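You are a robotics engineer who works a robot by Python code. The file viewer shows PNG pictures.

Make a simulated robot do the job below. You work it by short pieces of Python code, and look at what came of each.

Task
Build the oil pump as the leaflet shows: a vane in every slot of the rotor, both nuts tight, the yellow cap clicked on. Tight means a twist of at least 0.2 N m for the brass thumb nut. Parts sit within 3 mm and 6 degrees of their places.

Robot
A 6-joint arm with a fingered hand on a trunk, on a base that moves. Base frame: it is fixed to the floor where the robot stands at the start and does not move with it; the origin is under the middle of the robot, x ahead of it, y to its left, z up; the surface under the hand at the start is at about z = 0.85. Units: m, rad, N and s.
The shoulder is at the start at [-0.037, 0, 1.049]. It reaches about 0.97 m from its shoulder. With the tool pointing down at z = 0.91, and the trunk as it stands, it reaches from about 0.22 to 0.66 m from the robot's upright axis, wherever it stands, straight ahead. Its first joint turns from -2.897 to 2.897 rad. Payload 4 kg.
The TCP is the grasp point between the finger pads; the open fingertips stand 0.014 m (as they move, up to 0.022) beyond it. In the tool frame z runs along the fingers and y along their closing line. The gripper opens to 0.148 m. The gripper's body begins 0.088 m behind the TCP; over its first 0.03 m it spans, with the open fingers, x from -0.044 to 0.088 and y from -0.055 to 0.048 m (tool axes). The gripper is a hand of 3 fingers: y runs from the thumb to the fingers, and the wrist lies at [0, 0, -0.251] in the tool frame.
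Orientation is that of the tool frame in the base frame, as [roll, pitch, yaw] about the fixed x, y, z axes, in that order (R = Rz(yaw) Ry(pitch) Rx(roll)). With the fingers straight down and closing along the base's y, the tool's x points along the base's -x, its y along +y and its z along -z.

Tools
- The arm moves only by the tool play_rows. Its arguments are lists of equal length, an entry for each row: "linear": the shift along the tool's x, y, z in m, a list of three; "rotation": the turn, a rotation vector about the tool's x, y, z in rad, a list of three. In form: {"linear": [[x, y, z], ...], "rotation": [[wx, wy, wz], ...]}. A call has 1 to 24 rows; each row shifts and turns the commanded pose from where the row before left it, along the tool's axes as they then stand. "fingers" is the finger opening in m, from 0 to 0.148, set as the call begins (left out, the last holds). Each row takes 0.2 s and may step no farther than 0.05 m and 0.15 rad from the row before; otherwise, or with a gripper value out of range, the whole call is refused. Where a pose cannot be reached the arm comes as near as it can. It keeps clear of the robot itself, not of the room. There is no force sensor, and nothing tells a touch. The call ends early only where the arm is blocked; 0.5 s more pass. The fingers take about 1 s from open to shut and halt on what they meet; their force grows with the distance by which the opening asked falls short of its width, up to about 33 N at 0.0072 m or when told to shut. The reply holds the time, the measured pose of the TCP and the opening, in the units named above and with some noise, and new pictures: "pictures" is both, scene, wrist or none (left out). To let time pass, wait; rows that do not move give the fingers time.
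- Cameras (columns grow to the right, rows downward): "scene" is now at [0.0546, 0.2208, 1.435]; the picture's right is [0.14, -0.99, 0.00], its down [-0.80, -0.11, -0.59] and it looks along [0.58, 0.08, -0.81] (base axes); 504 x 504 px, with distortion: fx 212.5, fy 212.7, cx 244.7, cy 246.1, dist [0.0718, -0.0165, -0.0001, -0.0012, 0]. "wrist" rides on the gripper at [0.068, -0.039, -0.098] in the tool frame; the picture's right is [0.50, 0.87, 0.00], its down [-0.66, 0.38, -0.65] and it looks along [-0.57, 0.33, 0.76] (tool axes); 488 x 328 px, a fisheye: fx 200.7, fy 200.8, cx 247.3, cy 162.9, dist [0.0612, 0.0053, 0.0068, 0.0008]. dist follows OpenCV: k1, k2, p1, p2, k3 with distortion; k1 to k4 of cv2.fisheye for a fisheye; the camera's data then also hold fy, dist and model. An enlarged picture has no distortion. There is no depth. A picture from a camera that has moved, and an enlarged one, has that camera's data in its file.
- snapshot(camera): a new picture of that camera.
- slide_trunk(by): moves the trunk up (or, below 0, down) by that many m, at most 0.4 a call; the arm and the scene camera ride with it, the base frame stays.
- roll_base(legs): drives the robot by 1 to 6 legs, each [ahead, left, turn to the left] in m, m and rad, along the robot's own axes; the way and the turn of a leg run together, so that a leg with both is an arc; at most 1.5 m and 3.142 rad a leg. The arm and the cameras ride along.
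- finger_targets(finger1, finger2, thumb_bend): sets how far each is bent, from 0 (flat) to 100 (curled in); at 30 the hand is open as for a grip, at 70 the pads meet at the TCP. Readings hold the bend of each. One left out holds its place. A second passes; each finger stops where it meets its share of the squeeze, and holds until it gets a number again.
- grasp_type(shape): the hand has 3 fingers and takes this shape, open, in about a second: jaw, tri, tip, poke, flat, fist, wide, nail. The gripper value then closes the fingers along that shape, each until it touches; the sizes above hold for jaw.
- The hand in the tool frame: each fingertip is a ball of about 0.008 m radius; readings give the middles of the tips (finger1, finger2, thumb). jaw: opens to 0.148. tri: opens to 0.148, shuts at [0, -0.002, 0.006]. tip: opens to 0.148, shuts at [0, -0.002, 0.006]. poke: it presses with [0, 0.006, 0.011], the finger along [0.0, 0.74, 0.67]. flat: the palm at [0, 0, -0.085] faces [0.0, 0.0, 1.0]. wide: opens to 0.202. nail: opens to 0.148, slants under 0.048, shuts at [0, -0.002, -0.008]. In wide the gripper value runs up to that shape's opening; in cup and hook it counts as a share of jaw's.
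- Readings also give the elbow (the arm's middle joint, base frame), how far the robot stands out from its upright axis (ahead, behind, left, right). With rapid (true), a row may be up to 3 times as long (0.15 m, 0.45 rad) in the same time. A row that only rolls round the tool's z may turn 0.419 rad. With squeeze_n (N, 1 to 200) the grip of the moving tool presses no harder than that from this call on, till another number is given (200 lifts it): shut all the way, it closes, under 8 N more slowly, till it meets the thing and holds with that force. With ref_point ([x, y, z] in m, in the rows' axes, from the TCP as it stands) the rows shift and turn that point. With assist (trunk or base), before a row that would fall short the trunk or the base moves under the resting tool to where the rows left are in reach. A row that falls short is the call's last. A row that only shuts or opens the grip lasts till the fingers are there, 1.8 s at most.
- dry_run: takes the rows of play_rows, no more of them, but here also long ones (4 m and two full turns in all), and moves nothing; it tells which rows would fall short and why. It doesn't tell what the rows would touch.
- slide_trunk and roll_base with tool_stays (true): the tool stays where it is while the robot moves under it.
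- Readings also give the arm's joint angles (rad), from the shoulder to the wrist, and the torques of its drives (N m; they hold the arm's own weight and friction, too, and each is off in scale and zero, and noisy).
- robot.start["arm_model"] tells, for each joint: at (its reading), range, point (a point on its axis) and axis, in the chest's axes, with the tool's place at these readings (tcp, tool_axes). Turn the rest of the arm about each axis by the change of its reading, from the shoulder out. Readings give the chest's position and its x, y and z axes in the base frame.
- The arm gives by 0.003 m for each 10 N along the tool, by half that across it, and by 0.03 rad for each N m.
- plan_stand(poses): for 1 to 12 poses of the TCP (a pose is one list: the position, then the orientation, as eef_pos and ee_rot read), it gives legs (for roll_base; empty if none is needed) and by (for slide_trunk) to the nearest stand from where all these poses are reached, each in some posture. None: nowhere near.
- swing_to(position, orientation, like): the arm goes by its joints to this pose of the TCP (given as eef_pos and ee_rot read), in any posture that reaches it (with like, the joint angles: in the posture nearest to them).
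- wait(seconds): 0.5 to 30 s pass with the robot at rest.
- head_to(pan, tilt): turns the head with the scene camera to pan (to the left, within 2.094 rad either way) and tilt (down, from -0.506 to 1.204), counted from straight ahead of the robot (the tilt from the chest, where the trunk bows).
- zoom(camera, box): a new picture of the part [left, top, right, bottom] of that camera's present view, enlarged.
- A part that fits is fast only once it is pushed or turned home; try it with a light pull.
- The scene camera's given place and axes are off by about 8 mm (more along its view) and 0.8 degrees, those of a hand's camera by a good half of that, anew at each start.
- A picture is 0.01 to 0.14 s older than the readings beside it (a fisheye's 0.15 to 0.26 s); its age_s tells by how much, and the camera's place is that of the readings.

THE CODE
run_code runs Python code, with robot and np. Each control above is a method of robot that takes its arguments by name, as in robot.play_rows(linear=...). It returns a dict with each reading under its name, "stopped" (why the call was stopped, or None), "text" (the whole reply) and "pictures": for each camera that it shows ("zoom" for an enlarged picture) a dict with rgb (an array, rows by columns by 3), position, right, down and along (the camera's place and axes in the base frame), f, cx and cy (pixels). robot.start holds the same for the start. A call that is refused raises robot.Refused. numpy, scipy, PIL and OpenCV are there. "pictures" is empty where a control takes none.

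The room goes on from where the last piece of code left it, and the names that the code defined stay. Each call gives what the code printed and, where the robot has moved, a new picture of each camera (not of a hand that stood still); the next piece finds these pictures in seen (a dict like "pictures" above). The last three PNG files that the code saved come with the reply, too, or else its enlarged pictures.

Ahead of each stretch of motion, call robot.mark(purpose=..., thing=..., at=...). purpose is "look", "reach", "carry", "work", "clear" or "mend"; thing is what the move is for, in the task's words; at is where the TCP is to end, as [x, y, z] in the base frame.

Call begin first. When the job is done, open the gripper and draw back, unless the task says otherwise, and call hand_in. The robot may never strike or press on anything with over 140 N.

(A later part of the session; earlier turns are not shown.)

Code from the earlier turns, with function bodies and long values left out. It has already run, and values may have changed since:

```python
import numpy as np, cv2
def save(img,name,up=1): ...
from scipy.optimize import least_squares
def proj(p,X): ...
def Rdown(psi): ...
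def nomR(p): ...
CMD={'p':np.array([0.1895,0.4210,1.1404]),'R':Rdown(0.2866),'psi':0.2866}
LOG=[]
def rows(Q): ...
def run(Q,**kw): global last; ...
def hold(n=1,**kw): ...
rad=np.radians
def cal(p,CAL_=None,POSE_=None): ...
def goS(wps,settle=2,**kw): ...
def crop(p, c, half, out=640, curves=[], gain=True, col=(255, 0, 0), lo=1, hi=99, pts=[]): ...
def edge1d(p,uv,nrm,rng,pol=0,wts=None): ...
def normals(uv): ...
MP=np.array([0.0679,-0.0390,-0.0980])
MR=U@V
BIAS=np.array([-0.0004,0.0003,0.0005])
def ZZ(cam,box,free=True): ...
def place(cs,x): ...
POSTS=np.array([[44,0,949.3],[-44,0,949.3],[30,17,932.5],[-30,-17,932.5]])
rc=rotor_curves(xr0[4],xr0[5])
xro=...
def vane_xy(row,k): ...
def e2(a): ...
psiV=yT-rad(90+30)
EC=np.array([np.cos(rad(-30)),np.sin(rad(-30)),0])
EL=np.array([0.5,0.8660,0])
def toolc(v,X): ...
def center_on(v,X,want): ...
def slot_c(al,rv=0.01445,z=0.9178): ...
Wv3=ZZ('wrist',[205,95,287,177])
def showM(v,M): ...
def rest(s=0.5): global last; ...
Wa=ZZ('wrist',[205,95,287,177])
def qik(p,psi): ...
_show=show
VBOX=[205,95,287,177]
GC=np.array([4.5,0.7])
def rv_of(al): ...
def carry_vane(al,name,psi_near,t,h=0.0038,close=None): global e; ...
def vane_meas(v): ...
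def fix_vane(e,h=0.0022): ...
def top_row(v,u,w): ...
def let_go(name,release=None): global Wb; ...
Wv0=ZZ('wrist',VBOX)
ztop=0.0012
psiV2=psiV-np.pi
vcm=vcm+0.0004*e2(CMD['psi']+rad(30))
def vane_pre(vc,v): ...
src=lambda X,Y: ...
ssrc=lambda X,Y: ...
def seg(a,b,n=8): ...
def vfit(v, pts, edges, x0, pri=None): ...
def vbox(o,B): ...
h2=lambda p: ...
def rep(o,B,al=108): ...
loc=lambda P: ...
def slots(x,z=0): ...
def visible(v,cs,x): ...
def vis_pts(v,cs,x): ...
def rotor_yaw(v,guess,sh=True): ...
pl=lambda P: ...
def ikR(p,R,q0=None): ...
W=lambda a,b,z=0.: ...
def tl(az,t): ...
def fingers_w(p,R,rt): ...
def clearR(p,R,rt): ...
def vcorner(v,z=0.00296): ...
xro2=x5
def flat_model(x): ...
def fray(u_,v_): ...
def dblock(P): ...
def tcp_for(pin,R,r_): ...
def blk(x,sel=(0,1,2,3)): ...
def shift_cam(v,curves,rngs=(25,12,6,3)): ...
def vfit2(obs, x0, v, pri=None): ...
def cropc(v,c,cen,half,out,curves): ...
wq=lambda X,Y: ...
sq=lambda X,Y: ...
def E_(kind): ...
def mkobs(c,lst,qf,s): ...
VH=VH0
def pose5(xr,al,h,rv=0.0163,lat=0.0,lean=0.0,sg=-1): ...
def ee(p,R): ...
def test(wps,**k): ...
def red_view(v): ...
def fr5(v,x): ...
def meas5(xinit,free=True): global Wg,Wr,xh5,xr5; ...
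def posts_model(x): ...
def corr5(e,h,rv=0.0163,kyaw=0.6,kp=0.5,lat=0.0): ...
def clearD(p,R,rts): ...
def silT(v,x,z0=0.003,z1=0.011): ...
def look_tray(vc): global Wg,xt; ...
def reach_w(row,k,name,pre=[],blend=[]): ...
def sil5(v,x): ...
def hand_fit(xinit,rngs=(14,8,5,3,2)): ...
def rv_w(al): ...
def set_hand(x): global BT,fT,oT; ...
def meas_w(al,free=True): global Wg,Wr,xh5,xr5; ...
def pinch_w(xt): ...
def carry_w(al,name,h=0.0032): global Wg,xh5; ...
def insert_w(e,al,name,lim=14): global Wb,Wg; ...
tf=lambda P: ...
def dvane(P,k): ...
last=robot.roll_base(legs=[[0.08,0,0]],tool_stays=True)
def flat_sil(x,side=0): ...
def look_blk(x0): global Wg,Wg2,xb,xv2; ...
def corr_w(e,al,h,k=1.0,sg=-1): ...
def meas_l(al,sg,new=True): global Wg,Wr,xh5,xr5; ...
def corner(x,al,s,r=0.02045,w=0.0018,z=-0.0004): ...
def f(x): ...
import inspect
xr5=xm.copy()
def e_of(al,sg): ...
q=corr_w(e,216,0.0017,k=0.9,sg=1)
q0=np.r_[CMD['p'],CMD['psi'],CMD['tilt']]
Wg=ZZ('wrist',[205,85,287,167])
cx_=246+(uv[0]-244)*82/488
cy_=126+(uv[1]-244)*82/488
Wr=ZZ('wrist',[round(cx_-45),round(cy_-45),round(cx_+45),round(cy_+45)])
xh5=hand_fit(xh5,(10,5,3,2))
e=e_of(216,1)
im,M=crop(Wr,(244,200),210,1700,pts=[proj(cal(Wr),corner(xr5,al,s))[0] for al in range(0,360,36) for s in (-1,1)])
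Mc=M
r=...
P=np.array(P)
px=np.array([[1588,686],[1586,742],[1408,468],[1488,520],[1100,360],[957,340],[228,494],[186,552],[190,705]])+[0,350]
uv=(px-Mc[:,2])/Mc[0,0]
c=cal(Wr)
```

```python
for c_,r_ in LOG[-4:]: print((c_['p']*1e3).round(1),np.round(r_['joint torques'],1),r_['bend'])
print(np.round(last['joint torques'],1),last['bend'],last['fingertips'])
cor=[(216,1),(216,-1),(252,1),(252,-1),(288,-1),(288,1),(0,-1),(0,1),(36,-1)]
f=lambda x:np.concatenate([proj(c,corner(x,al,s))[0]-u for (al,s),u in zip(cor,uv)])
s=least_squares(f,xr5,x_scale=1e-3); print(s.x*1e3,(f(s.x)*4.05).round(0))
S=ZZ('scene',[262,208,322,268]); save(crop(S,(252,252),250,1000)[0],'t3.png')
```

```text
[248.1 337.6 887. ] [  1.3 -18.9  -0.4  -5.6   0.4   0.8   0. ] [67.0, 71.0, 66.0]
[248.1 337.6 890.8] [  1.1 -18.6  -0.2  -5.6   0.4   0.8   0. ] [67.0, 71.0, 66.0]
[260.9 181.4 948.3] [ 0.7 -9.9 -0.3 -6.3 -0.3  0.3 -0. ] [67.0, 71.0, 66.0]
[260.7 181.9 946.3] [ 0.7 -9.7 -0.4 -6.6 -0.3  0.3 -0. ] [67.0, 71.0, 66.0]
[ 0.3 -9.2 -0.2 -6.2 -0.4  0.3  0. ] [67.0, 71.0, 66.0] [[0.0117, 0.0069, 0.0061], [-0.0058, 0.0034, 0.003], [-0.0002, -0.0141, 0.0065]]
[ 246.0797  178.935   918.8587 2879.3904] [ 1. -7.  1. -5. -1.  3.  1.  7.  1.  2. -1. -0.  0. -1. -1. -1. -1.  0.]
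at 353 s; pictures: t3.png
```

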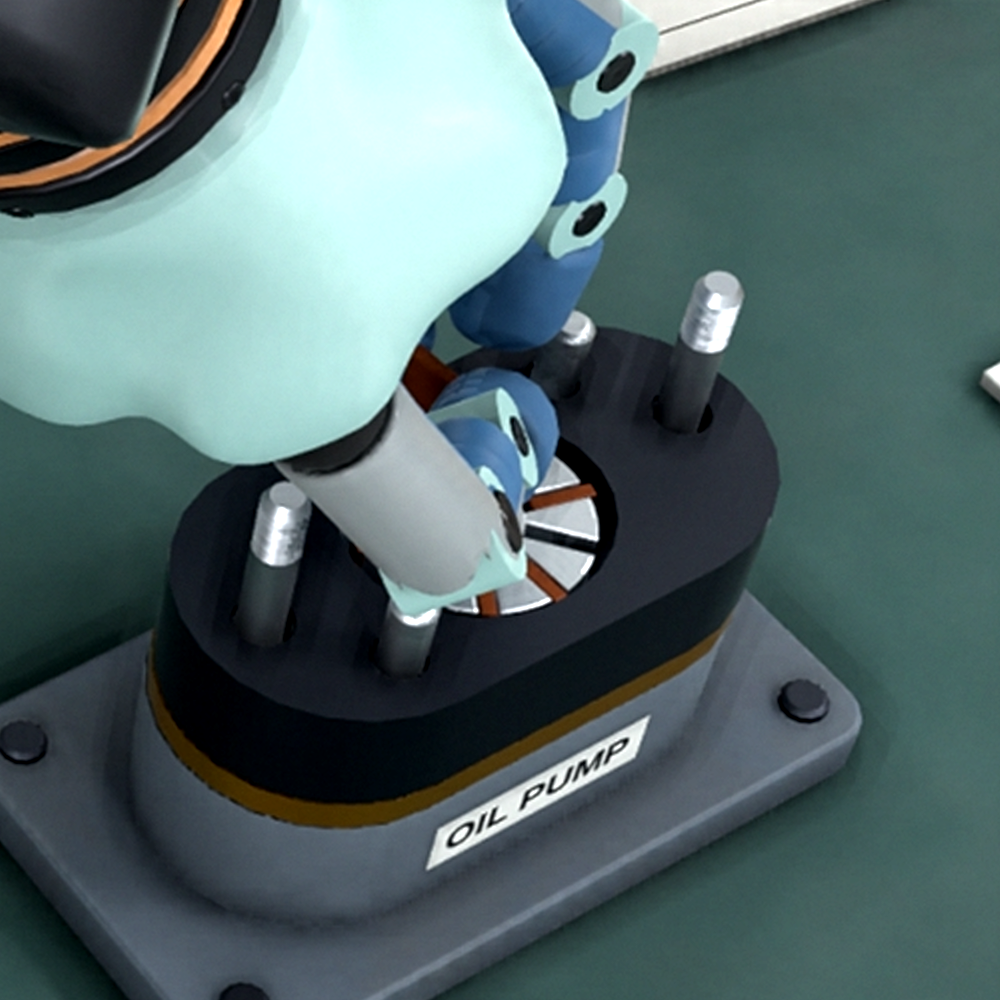

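```python
print(clearD(CMD['p'],CMD['R'],(13.5,7,14)), clearD(CMD['p']-[0,0,0.007],CMD['R'],(13.5,7,14)))
xr5=s.x.copy(); e=e_of(216,1)
a=xr5[3]+rad(216); u,n=e2(a),e2(a+np.pi/2)
q0=np.r_[CMD['p'],CMD['psi'],CMD['tilt']]; d=np.r_[-0.00025*u+0.0002*n,0,0,0]
run(np.array([q0+d-[0,0,z,0,0,0] for z in (0.0005,0.0014,0.0024,0.0032)])); rest(0.6); _show(last)
Wg=ZZ('wrist',[205,85,287,167]); xh6=xh5.copy()
rv_=red_view(Wg); uv=proj(cal(Wg),sil5(Wg,xh5)[3]); off,st=edge1d(rv_,uv,normals(uv),35); print('top edge moved px',np.median(off).round(1))
save(np.hstack([crop(Wg,(244,180),140,900,curves=sil5(Wg,xh5))[0],crop(Wg,(244,244),244,900,curves=sil5(Wg,xh5))[0]]),'t3.png')
```

```text
['f1:21.0(post3,h0)', 'f2:12.7(post3,h0)', 'th:9.1(post0,h30)'] ['f1:20.5(post3,h0)', 'f2:8.9(post3,h0)', 'th:4.5(post2,h26)']
{'rad': 14.96, 'lat': -0.32, 'h': 1.62, 'yaw': 2.63, 'roll': -5.92, 'pitch': -6.43} want 14.63
t 354.2 pos [260.1 180.5 944.2] err [-0.3 -1.5  1.1] rerr [-9.5  2.   2.4] psi -100.1 open 0.0124 bend [67.0, 71.0, 66.0] q [-0.023, -0.119, 0.0, 2.21, -0.846, 0.998, 1.016] tau [0.29, -9.23, -0.14, -6.27, -0.37, 0.31, 0.0] 
top edge moved px 2.0
at 354 s; pictures: scene, wrist, t3.png
```

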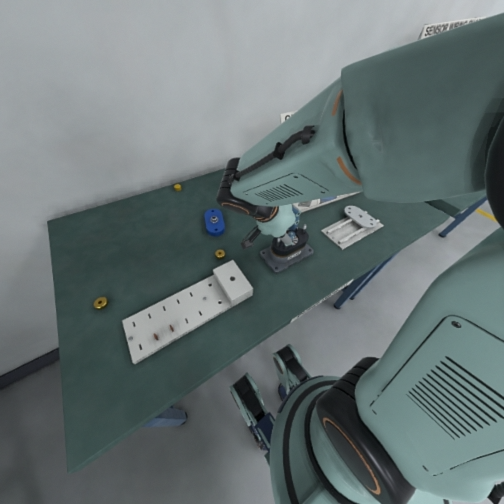

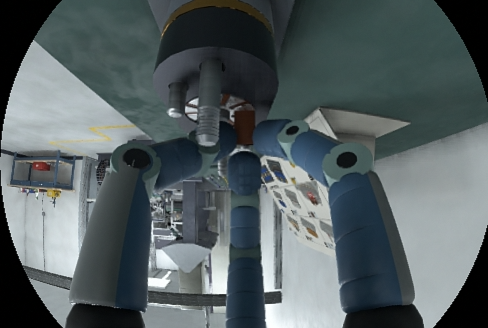

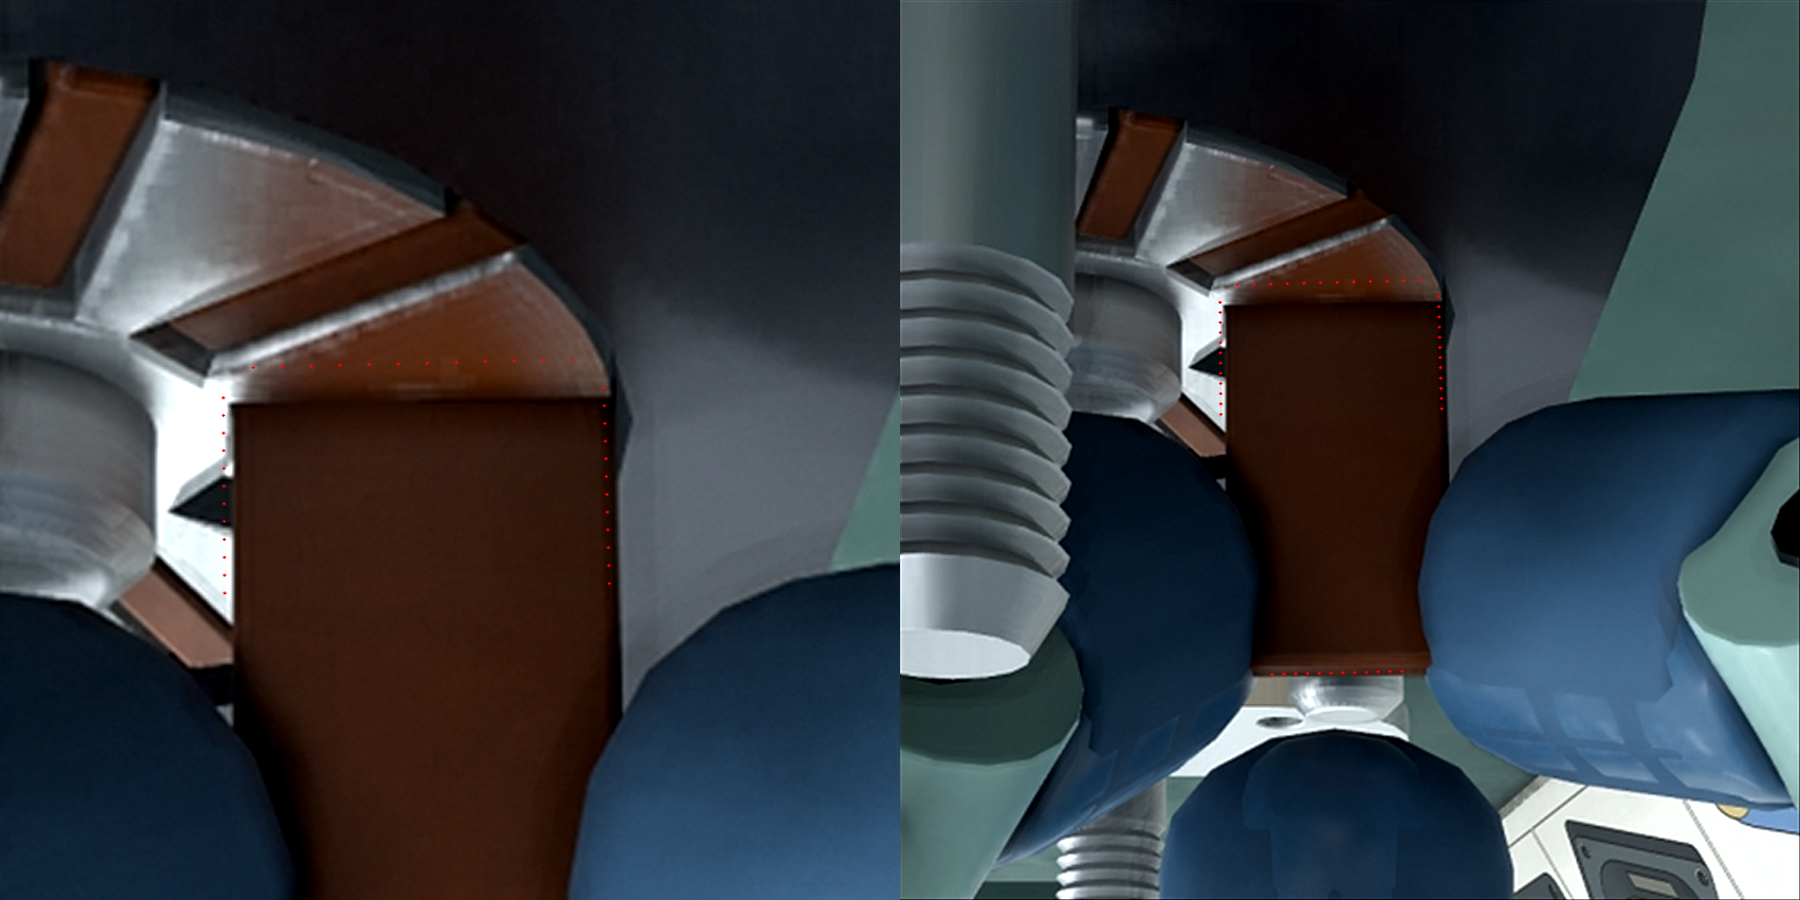

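```python
print(clearD(CMD['p']-[0,0,0.0035],CMD['R'],(17.8,17.8,17.8)))
q0=np.r_[CMD['p'],CMD['psi'],CMD['tilt']]; d=np.r_[0.00025*u,0,0,0]
run(np.array([q0+d-[0,0,z,0,0,0] for z in (0.001,0.0024,0.0035)])); rest(0.5); _show(last)
Wg=ZZ('wrist',[205,85,287,167])
rv_=red_view(Wg); uv=proj(cal(Wg),sil5(Wg,xh5)[3]); off,st=edge1d(rv_,uv,normals(uv),35); sl=np.median(off); print('top edge moved px',sl.round(1))
a_=crop(Wg,(244,244),244,900,curves=sil5(Wg,xh5))[0]
if abs(sl)<14:
    robot.mark(purpose='clear',thing='vane 8',at=(CMD['p']+[0,0,0.045]).tolist())
    hold(2,fingers=0.0195,squeeze_n=33); rest(0.5)
    Wb=ZZ('wrist',[205,85,287,167]); save(np.hstack([a_,crop(Wb,(244,244),244,900)[0]]),'t3.png')
else: save(a_,'t3.png')
```

```text
['f1:23.6(post3,h0)', 'f2:7.3(post3,h0)', 'th:2.0(post2,h22)']
t 355.6 pos [261.1 181.9 939.4] err [ 0.5 -0.1 -0.2] rerr [-9.5  2.   2.4] psi -100.1 open 0.0124 bend [67.0, 71.0, 66.0] q [-0.023, -0.11, 0.0, 2.211, -0.852, 0.993, 1.025] tau [-0.07, -8.44, -0.4, -5.68, -0.1, 0.01, 0.04] 
top edge moved px 5.8
at 358 s; pictures: scene, wrist, t3.png
```

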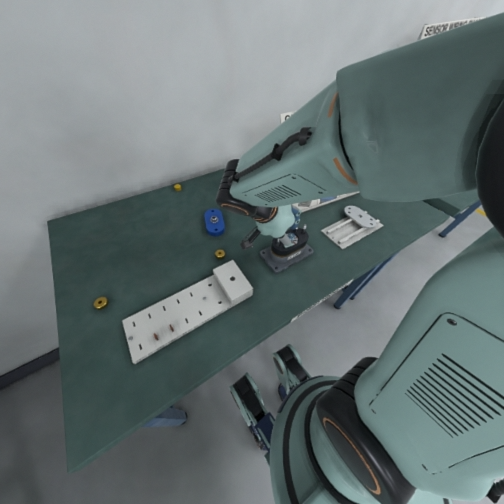

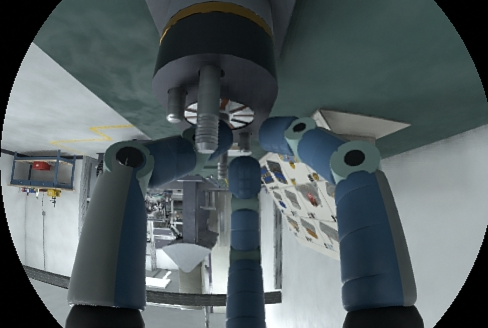

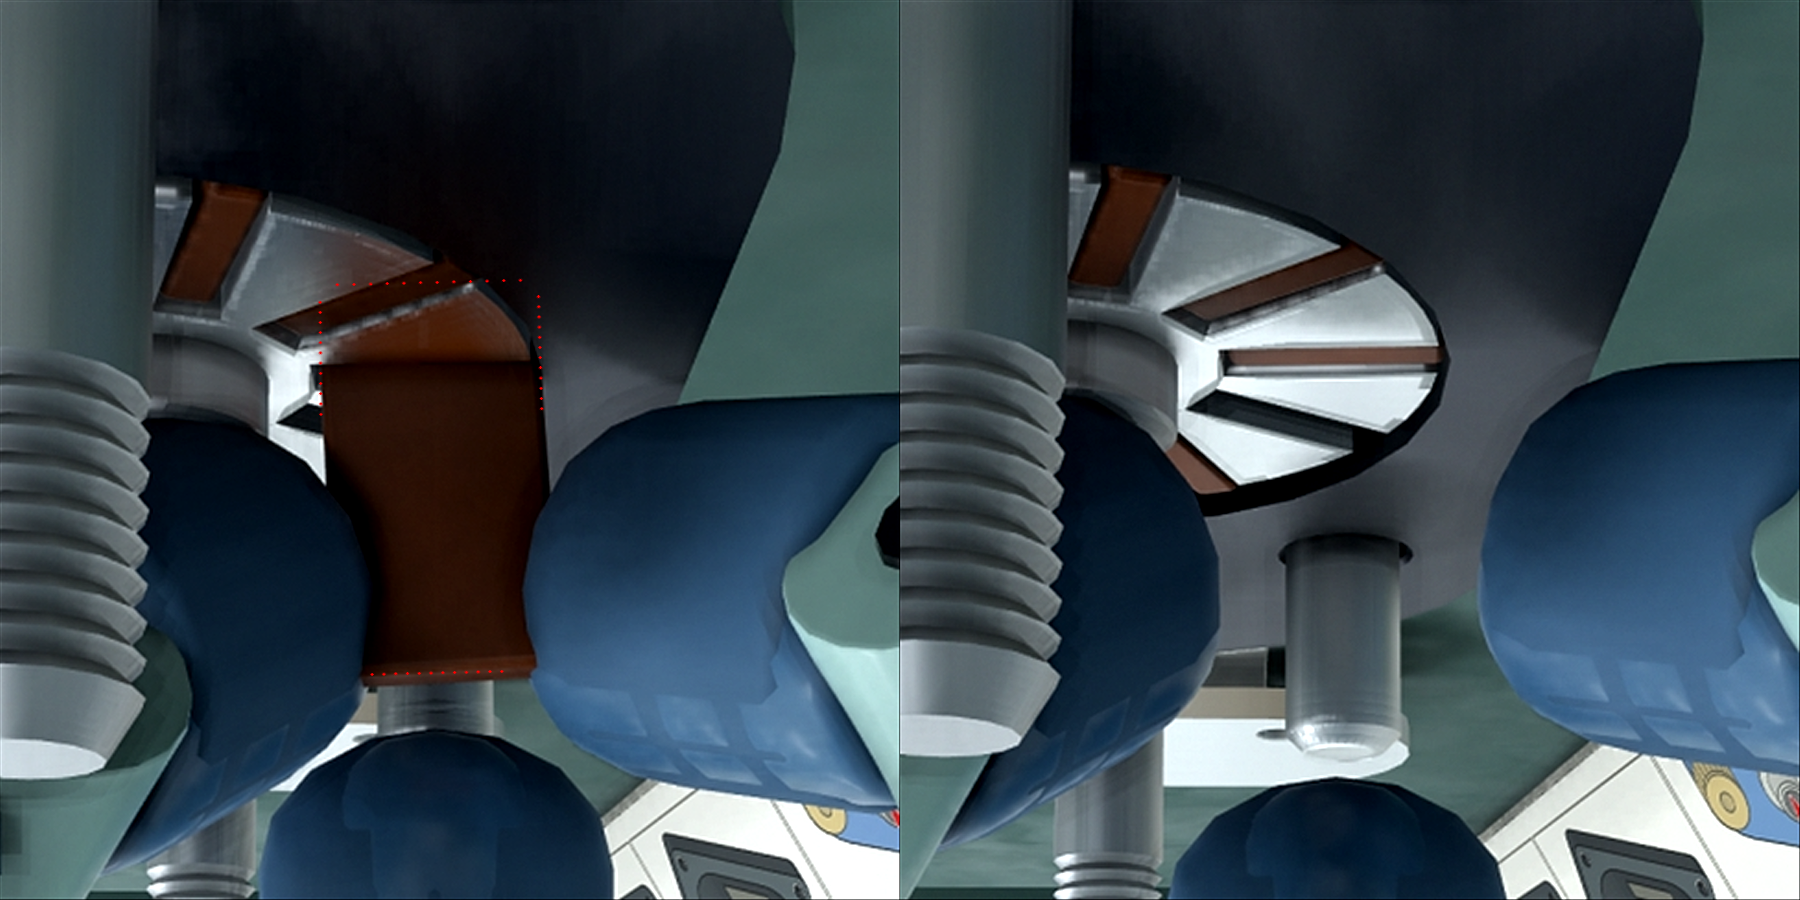

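```python
print(POSTS)
for dz in (0,0.005,0.01,0.02,0.03,0.045): print(dz,clearD(CMD['p']+[0,0,dz],CMD['R'],(17.8,17.8,17.8)),clearD(CMD['p']+[0,0,dz],CMD['R'],(14,14,14)))
print(GC,ztop,VH)
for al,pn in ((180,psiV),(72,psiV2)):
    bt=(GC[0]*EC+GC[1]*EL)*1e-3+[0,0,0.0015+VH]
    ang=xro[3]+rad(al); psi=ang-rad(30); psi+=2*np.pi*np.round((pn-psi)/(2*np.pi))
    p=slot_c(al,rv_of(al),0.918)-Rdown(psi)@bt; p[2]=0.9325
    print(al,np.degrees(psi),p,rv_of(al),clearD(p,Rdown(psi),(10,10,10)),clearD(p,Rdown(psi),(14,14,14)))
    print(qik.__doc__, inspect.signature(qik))
print(vane_xy(1,2),vane_xy(1,3))
S=ZZ('scene',[130,300,200,370]); save(crop(S,(252,252),250,900,curves=[np.array([vane_xy(1,k)]) for k in (2,3)]+[np.array([vane_xy(1,k)]) for k in (0,1)])[0],'t3.png')
```

```text
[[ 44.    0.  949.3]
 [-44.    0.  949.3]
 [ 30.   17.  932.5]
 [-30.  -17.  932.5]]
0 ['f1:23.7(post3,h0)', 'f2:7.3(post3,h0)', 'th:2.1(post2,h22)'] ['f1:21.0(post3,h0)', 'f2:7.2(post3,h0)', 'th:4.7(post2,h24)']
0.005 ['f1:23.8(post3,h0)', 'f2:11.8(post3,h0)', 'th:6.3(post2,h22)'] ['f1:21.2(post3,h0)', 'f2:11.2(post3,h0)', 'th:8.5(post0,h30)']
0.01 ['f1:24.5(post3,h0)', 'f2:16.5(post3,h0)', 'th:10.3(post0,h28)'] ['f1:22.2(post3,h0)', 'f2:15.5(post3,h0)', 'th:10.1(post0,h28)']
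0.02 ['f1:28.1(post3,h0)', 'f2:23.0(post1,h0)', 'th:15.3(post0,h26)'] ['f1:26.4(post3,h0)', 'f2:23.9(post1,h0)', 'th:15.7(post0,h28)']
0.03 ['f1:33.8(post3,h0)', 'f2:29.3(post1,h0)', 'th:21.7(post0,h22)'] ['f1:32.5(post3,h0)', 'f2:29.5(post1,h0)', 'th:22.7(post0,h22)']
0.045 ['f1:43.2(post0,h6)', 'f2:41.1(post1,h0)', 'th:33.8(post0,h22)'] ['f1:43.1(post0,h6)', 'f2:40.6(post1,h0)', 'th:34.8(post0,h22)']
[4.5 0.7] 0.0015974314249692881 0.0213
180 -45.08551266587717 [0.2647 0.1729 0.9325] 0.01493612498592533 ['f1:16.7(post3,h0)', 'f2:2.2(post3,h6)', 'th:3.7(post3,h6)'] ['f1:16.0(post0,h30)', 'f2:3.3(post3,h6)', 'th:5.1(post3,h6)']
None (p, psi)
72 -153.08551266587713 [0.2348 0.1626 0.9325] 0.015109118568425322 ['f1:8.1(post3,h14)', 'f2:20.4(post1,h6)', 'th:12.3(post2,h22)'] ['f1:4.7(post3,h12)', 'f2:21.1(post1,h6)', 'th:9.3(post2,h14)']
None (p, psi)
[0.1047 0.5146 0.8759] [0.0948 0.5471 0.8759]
at 358 s; pictures: t3.png
```

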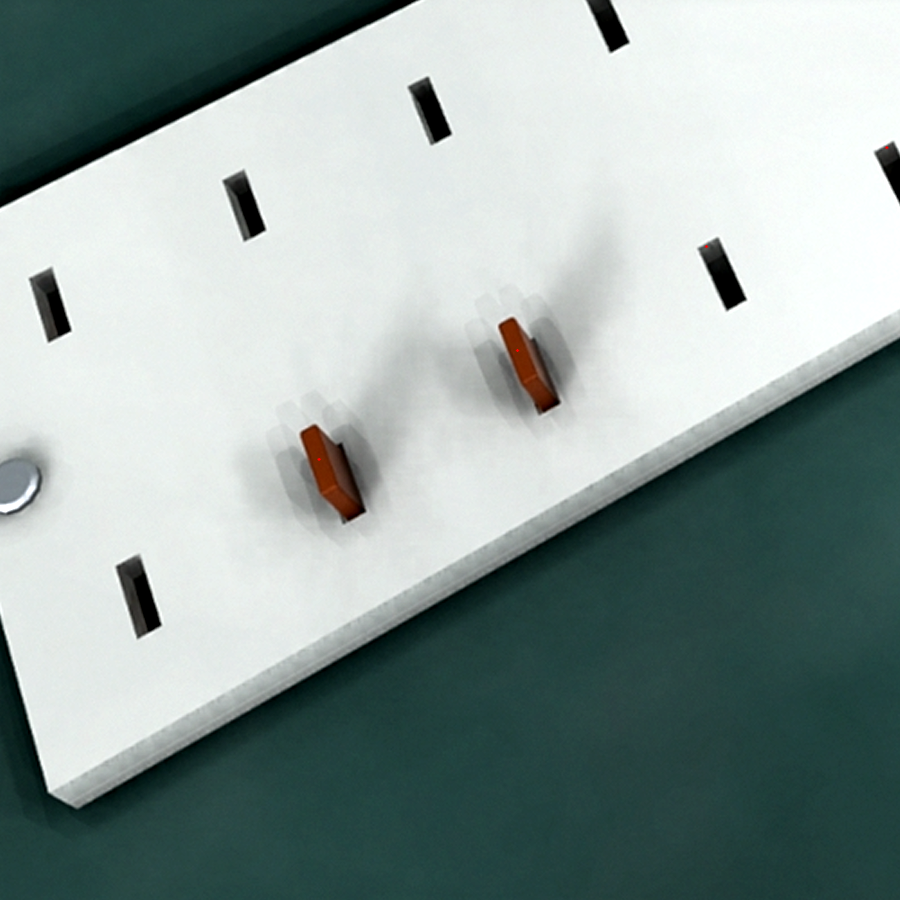

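```python
def dry(wps):
    Q=np.array([np.r_[a[0],a[1],a[2] if len(a)>2 else (0,0)] for a in wps]); lin,rot=rows(Q); r=robot.dry_run(linear=lin,rotation=rot); print(r['text'][:600]); return r
def to_vane(row,k,psi,name,opening=0.012,zc=0.974,off=np.zeros(3)):
    global Wv0,vcm,ztop
    vc=vane_xy(row,k)+off; gp=vc-(Rdown(psi)@(GC[0]*EC+GC[1]*EL))*1e-3-BIAS; p0=CMD['p'].copy(); ps0=CMD['psi']
    robot.mark(purpose='reach',thing=name,at=[gp[0],gp[1],0.878])
    goS([(np.r_[p0[:2],zc+0.012],ps0,CMD['tilt']),(np.r_[gp[:2],zc],psi),(np.r_[gp[:2],0.8778],psi)],blend=[0.022,0.06],vstart=0.008,vend=0.004,acc=0.012,settle=0,fingers=opening,squeeze_n=33)
    rest(0.6); _show(last)
    Wv0=ZZ('wrist',VBOX); vcm,dy=vane_pre(vc,Wv0); t=toolc(Wv0,vcm); ztop=t[2]*1e-3
    print('vane in tool',t.round(2),'dyaw',round(dy*1e3,1)); return t
vc=vane_xy(1,2); p0=CMD['p']
r=dry([(np.r_[p0[:2],0.986],CMD['psi'],CMD['tilt']),(np.r_[vc[:2],0.974],psiV),(np.r_[vc[:2],0.8778],psiV)])
```

```text
every row is in reach
fingertips at the last pose, as now bent (base frame): [[0.092, 0.525, 0.869], [0.117, 0.516, 0.871], [0.101, 0.497, 0.871]]
at 358 s; pictures: scene, wrist
```

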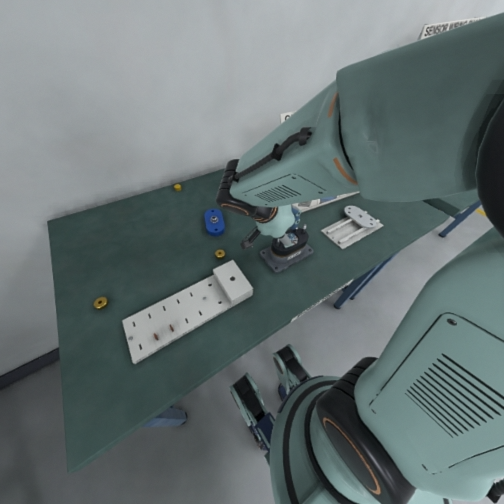

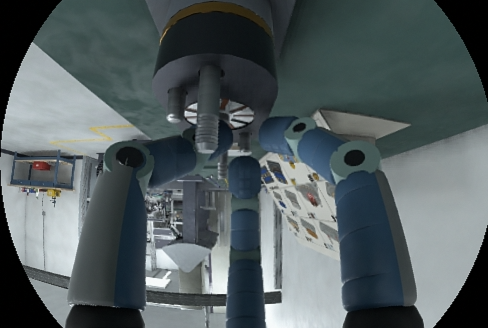

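```python
t=to_vane(1,2,psiV,'vane 9')
save(crop(Wv0,(244,244),244,900,gain=False,curves=[np.array([vcm])])[0],'t3.png')
```

```text
t 361.9 pos [110.  513.8 876.9] err [ 0.4 -1.1 -0.9] rerr [-7.8 -4.4  1.7] psi -13.1 open 0.0129 bend [67.0, 67.0, 67.0] q [-0.66, 0.005, 0.0, 2.143, -0.183, 0.84, -0.284] tau [-0.59, -8.74, -0.15, -5.43, 0.19, 0.1, -0.02] 
vane in tool [5.32 2.04 1.04] dyaw -22.7
at 362 s; pictures: scene, wrist, t3.png
```

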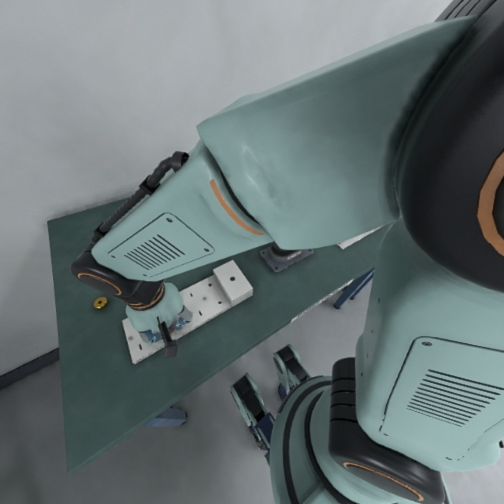

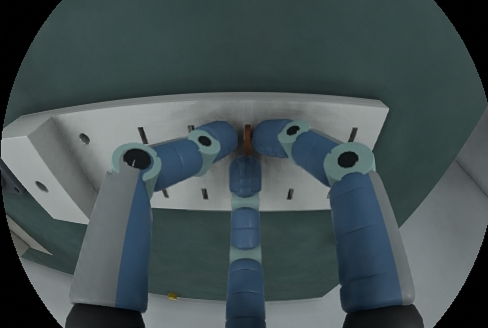

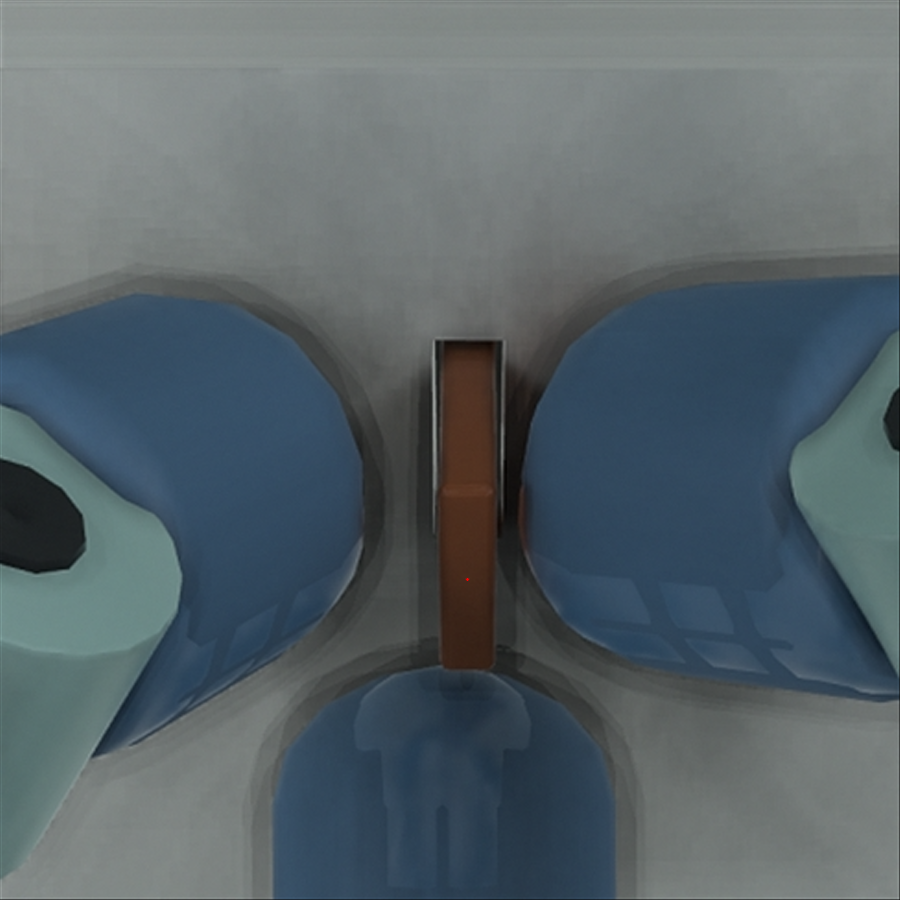

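```python
vc=vane_xy(1,2)
goS([(np.r_[center_on(Wv0,vcm,GC),CMD['p'][2]+0.0003],CMD['psi'])],v=0.003,settle=0); rest(0.6); _show(last)
Wv0=ZZ('wrist',VBOX); vcm,dy=vane_pre(vc,Wv0); t=toolc(Wv0,vcm); ztop=t[2]*1e-3
print('vane in tool',t.round(2),'dyaw',round(dy*1e3,1))
save(crop(Wv0,(244,244),244,900,gain=False,curves=[np.array([vcm])])[0],'t3.png')
```

```text
t 363.0 pos [109.  515.2 877.1] err [ 0.6 -0.8 -1. ] rerr [-6.8 -4.6  1.7] psi -13.1 open 0.0119 bend [68.0, 67.0, 67.0] q [-0.661, 0.005, 0.0, 2.143, -0.183, 0.84, -0.283] tau [-0.58, -9.16, -0.28, -4.9, 0.08, 0.1, 0.02] 
vane in tool [4.44 1.12 1.37] dyaw -0.8
at 363 s; pictures: scene, wrist, t3.png
```

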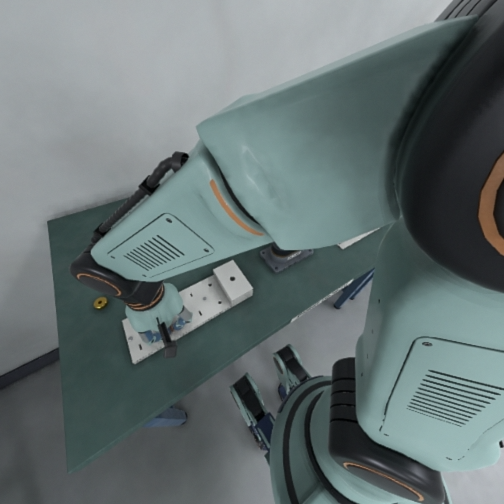

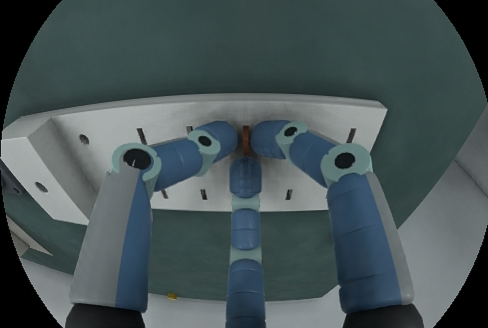

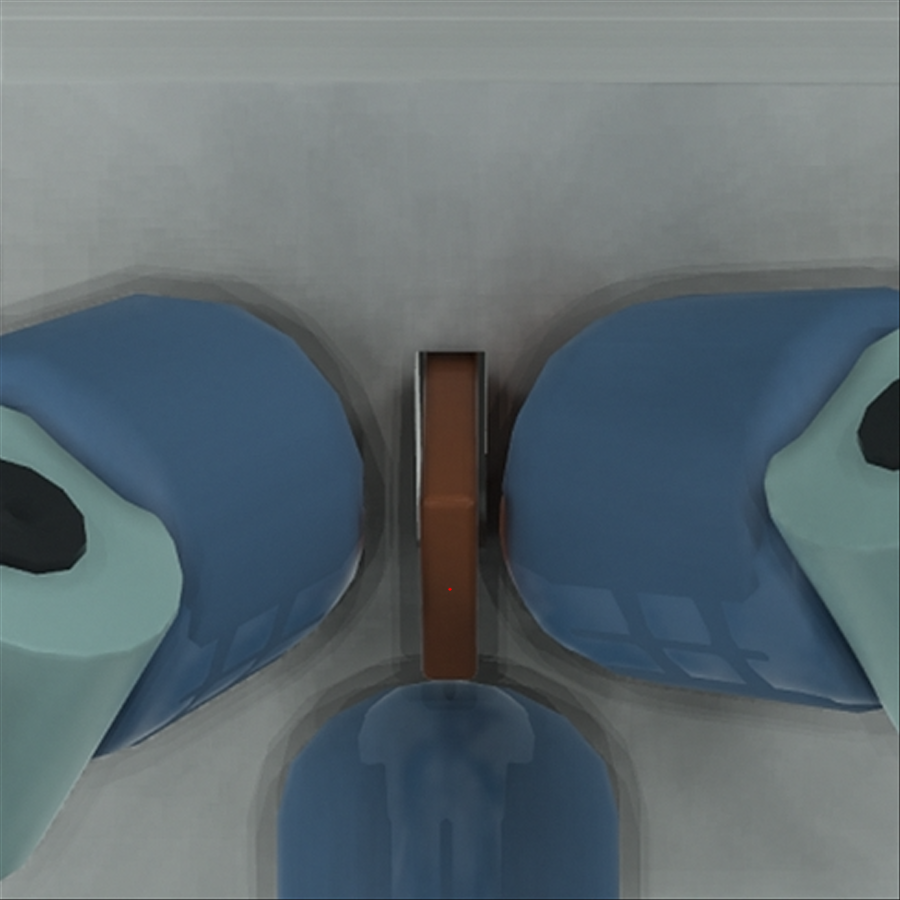

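```python
e=carry_vane(180,'vane 9',psiV,t)
M=vane_meas(Wv3)
save(np.hstack([cv2.resize(showM(Wv3,M),(900,900)),crop(Wr,(244,244),244,900,curves=place(rc,xro2))[0]]),'t3.png')
```

```text
t 367.9 pos [264.9 172.5 944.7] err [-0.1 -0.1  0.7] rerr [-8.2 -1.7 -1.7] psi -45.1 open 0.0 bend [70.0, 70.0, 70.0] q [0.463, -0.065, 0.0, 1.981, 0.099, 1.04, -1.0] tau [1.07, -10.46, -0.36, -6.93, 0.1, 0.05, 0.01] 
n 129 inl 0.94 med 0.16 x [ 246.11  178.61  917.82 2885.2 ] sd [0.03 0.01 0.06 0.48]
in hand [  4.77   0.74   1.37   9.95  -6.86 -25.83] res [-0.   0.   0.  -0.1  0.1  0.   0.5 -0.3] w 26.8 28.7
{'rad': 0.38, 'lat': -0.15, 'h': 3.83, 'yaw': -17.79, 'roll': 1.73, 'pitch': 28.06}
at 368 s; pictures: scene, wrist, t3.png
```

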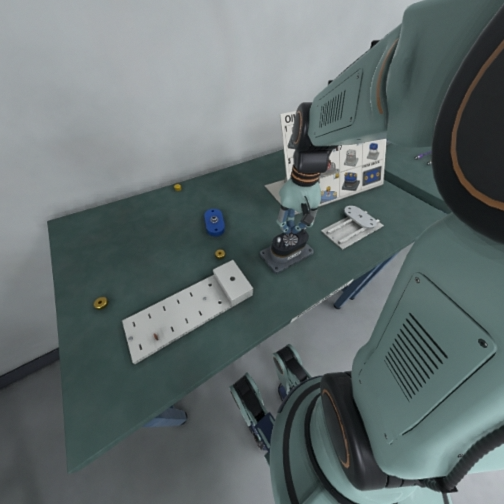

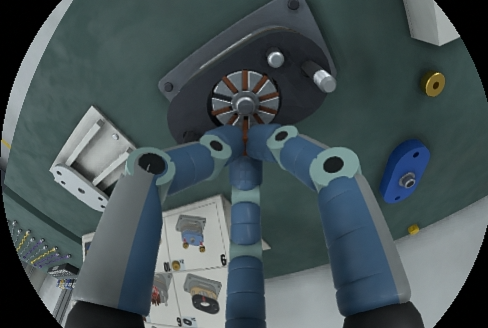

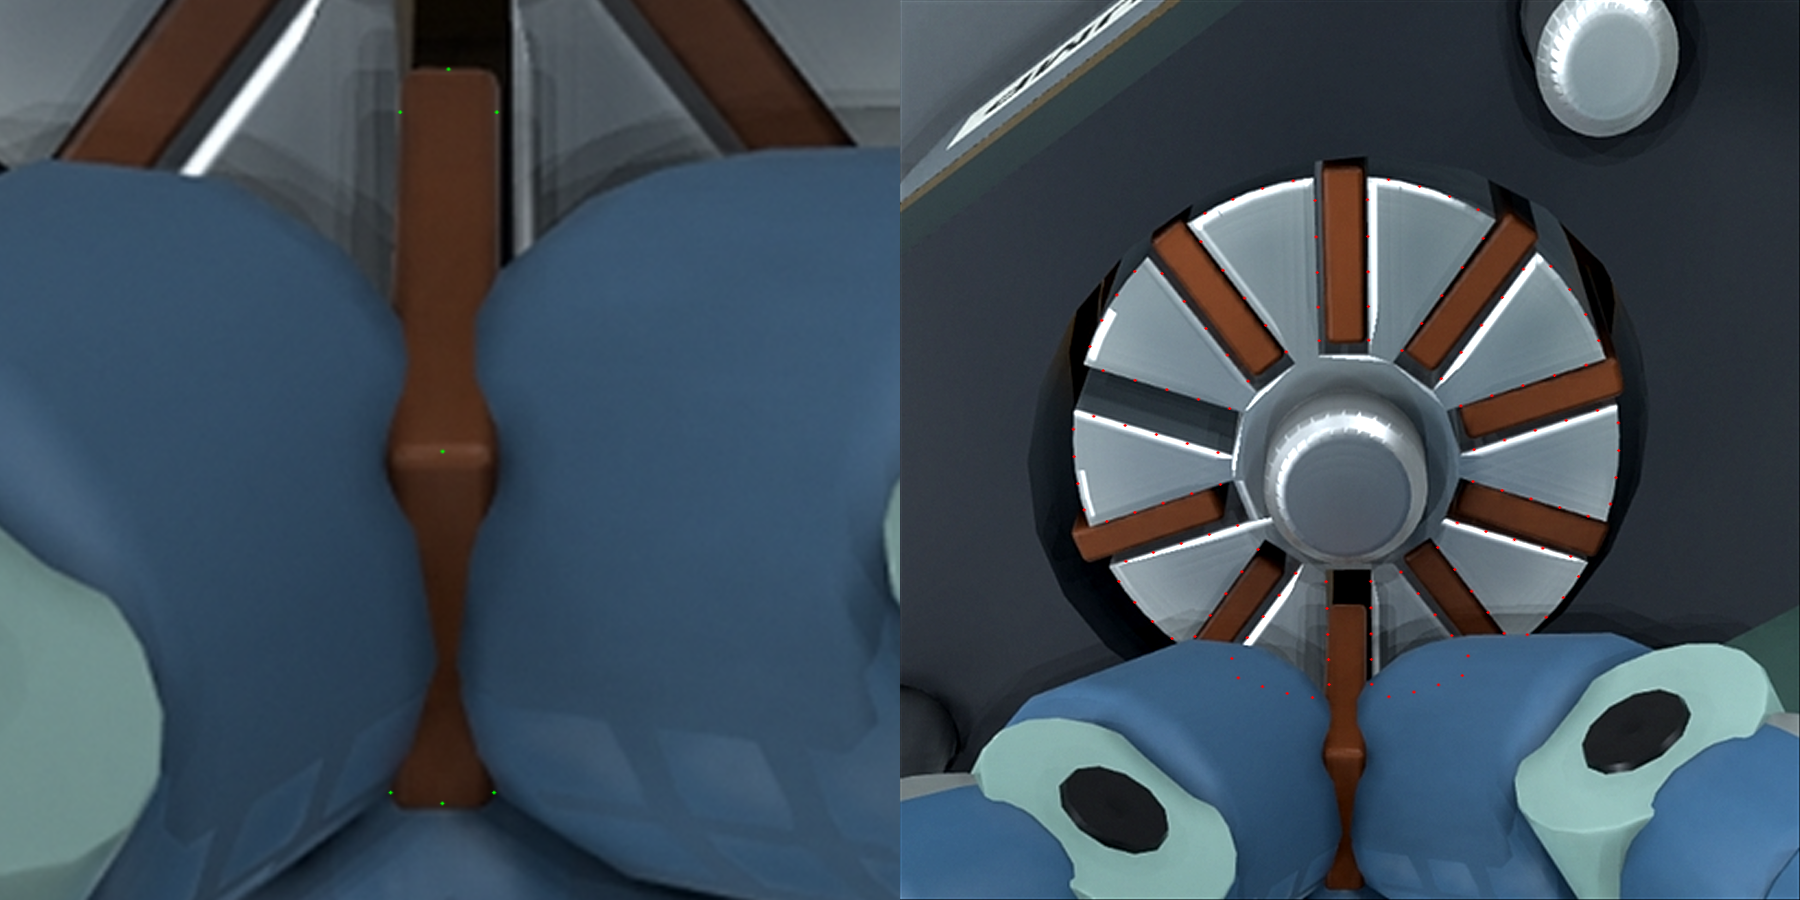

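```python
def insert2(e,name):
    global Wa,Wb
    M0=vane_meas(Wv3); p,ps=fix_vane(e); h=min(e['h'],0.0022)
    zf=p[2]-h-(ztop+VH-0.0138-0.0007); Qz=lambda z:np.r_[p[:2],z,ps,CMD['tilt']]
    z1=p[2]-h-0.0016
    run(np.array([Qz(p[2]),Qz(p[2]-0.0008),Qz(p[2]-0.0022),Qz(z1)])); rest(0.5)
    Wa=ZZ('wrist',VBOX); w=top_row(Wa,*M0['t']); print('top row',w,'was',round(M0['t'][1],1))
    if abs(w-M0['t'][1])>9: print('SLIP'); Wb=Wa; return False
    n=int(np.ceil((z1-zf)/0.0025)); run(np.array([Qz(z) for z in np.linspace(z1,zf,n+1)[1:]])); rest(); _show(last)
    Wa=ZZ('wrist',VBOX); w=top_row(Wa,*M0['t']); print('top row',w,'was',round(M0['t'][1],1))
    if abs(w-M0['t'][1])>12: print('SLIP'); Wb=Wa; return False
    return let_go(name,lambda:(hold(1,fingers=0.012,squeeze_n=33),rest(0.5)))
ok=insert2(e,'vane 9'); print(ok)
save(np.hstack([crop(Wa,(244,244),244,900,gain=False)[0],crop(Wb,(244,244),244,900,gain=False)[0]]),'t3.png')
```

```text
top row 265 was 265.2
t 371.2 pos [264.5 171.8 933.5] err [-0.3 -1.1  1.5] rerr [-8.2 -0.4 -1.5] psi -44.1 open 0.0004 bend [70.0, 70.0, 70.0] q [0.463, -0.051, 0.0, 2.0, 0.101, 1.005, -1.021] tau [1.13, -10.11, -0.27, -6.4, 0.01, 0.07, -0.01] 
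top row 268 was 265.2
rotor yaw 58.02
vane rows 0 290
True
at 373 s; pictures: scene, wrist, t3.png
```

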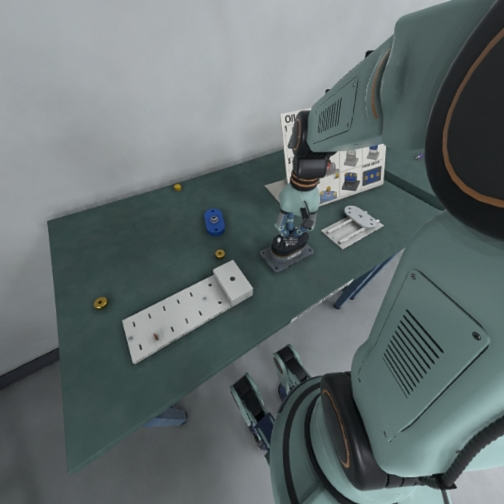

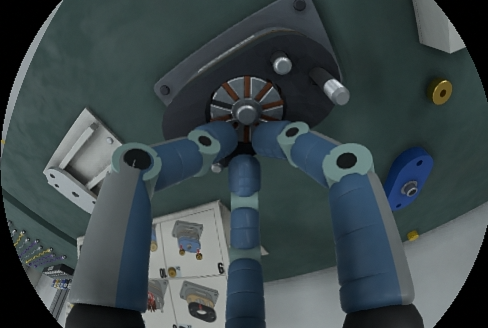

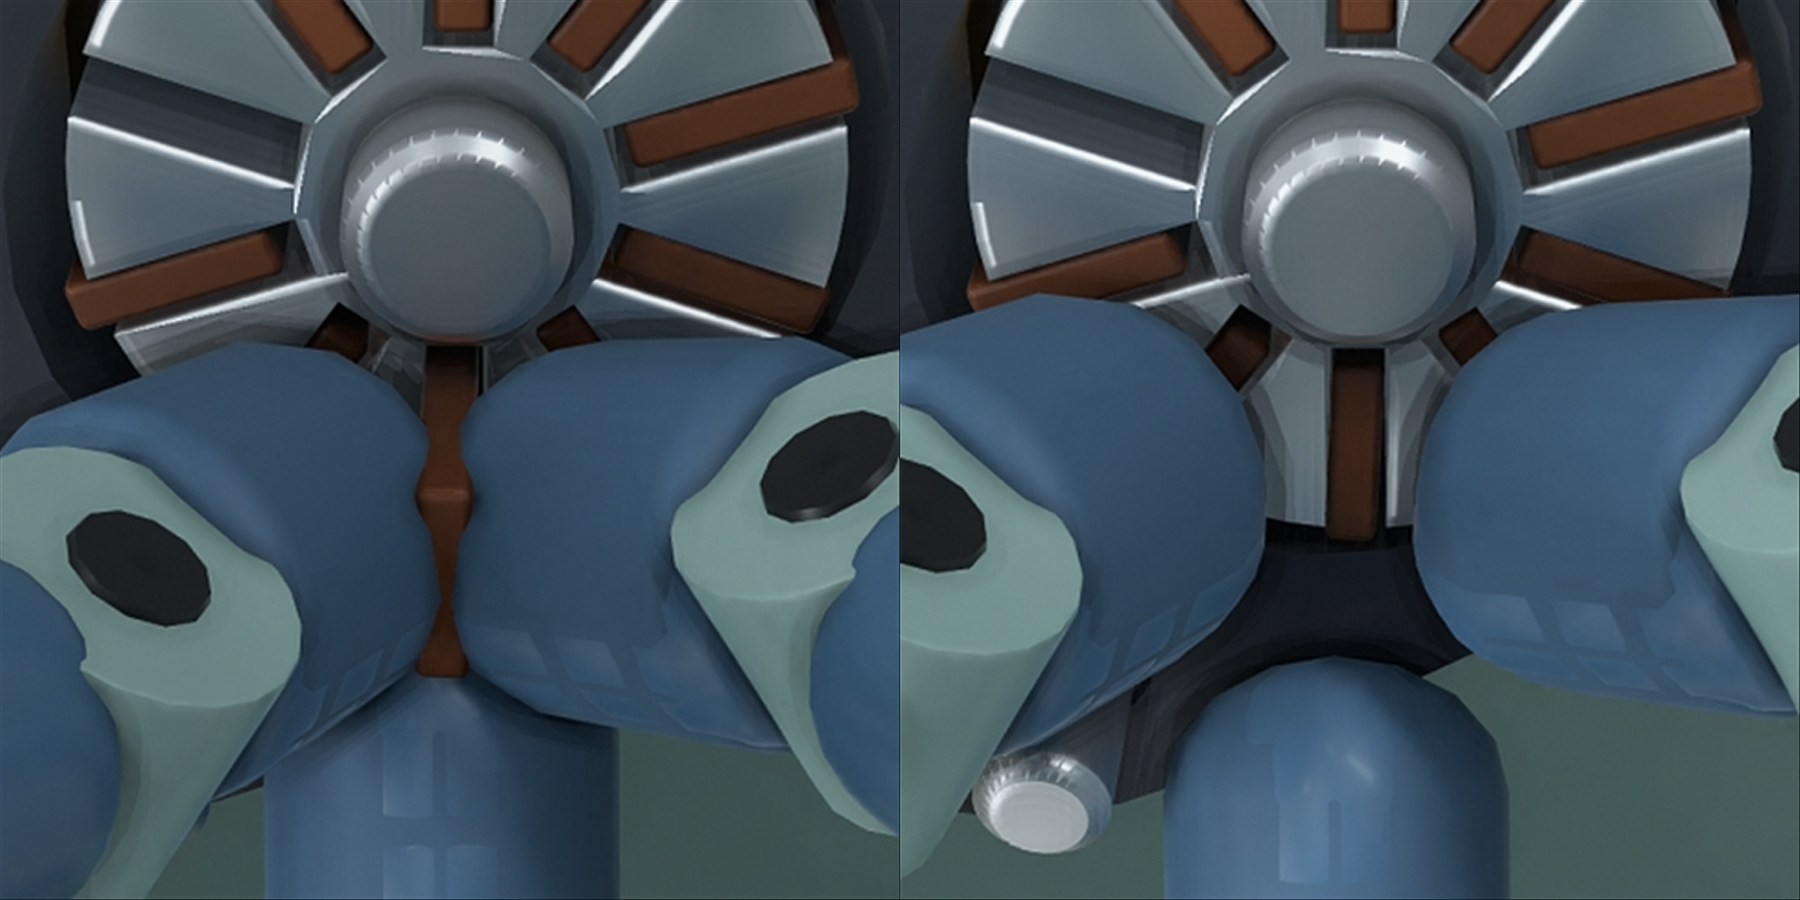

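```python
off=Rdown(psiV)@(0.8*EC+1.4*EL)*1e-3
t=to_vane(1,3,psiV,'vane 10',off=off)
save(crop(Wv0,(244,244),244,900,gain=False,curves=[np.array([vcm])])[0],'t3.png')
```

```text
t 376.7 pos [ 99.4 548.5 876.7] err [ 0.8 -0.1 -1.1] rerr [-8.5 -3.1 -3.3] psi -13.1 open 0.0117 bend [67.0, 67.0, 67.0] q [-0.735, 0.063, 0.0, 2.075, -0.192, 0.862, -0.202] tau [-0.83, -9.76, -0.17, -4.37, 0.13, 0.17, 0.01] 
vane in tool [4.71 0.31 1.55] dyaw 0.2
at 377 s; pictures: scene, wrist, t3.png
```

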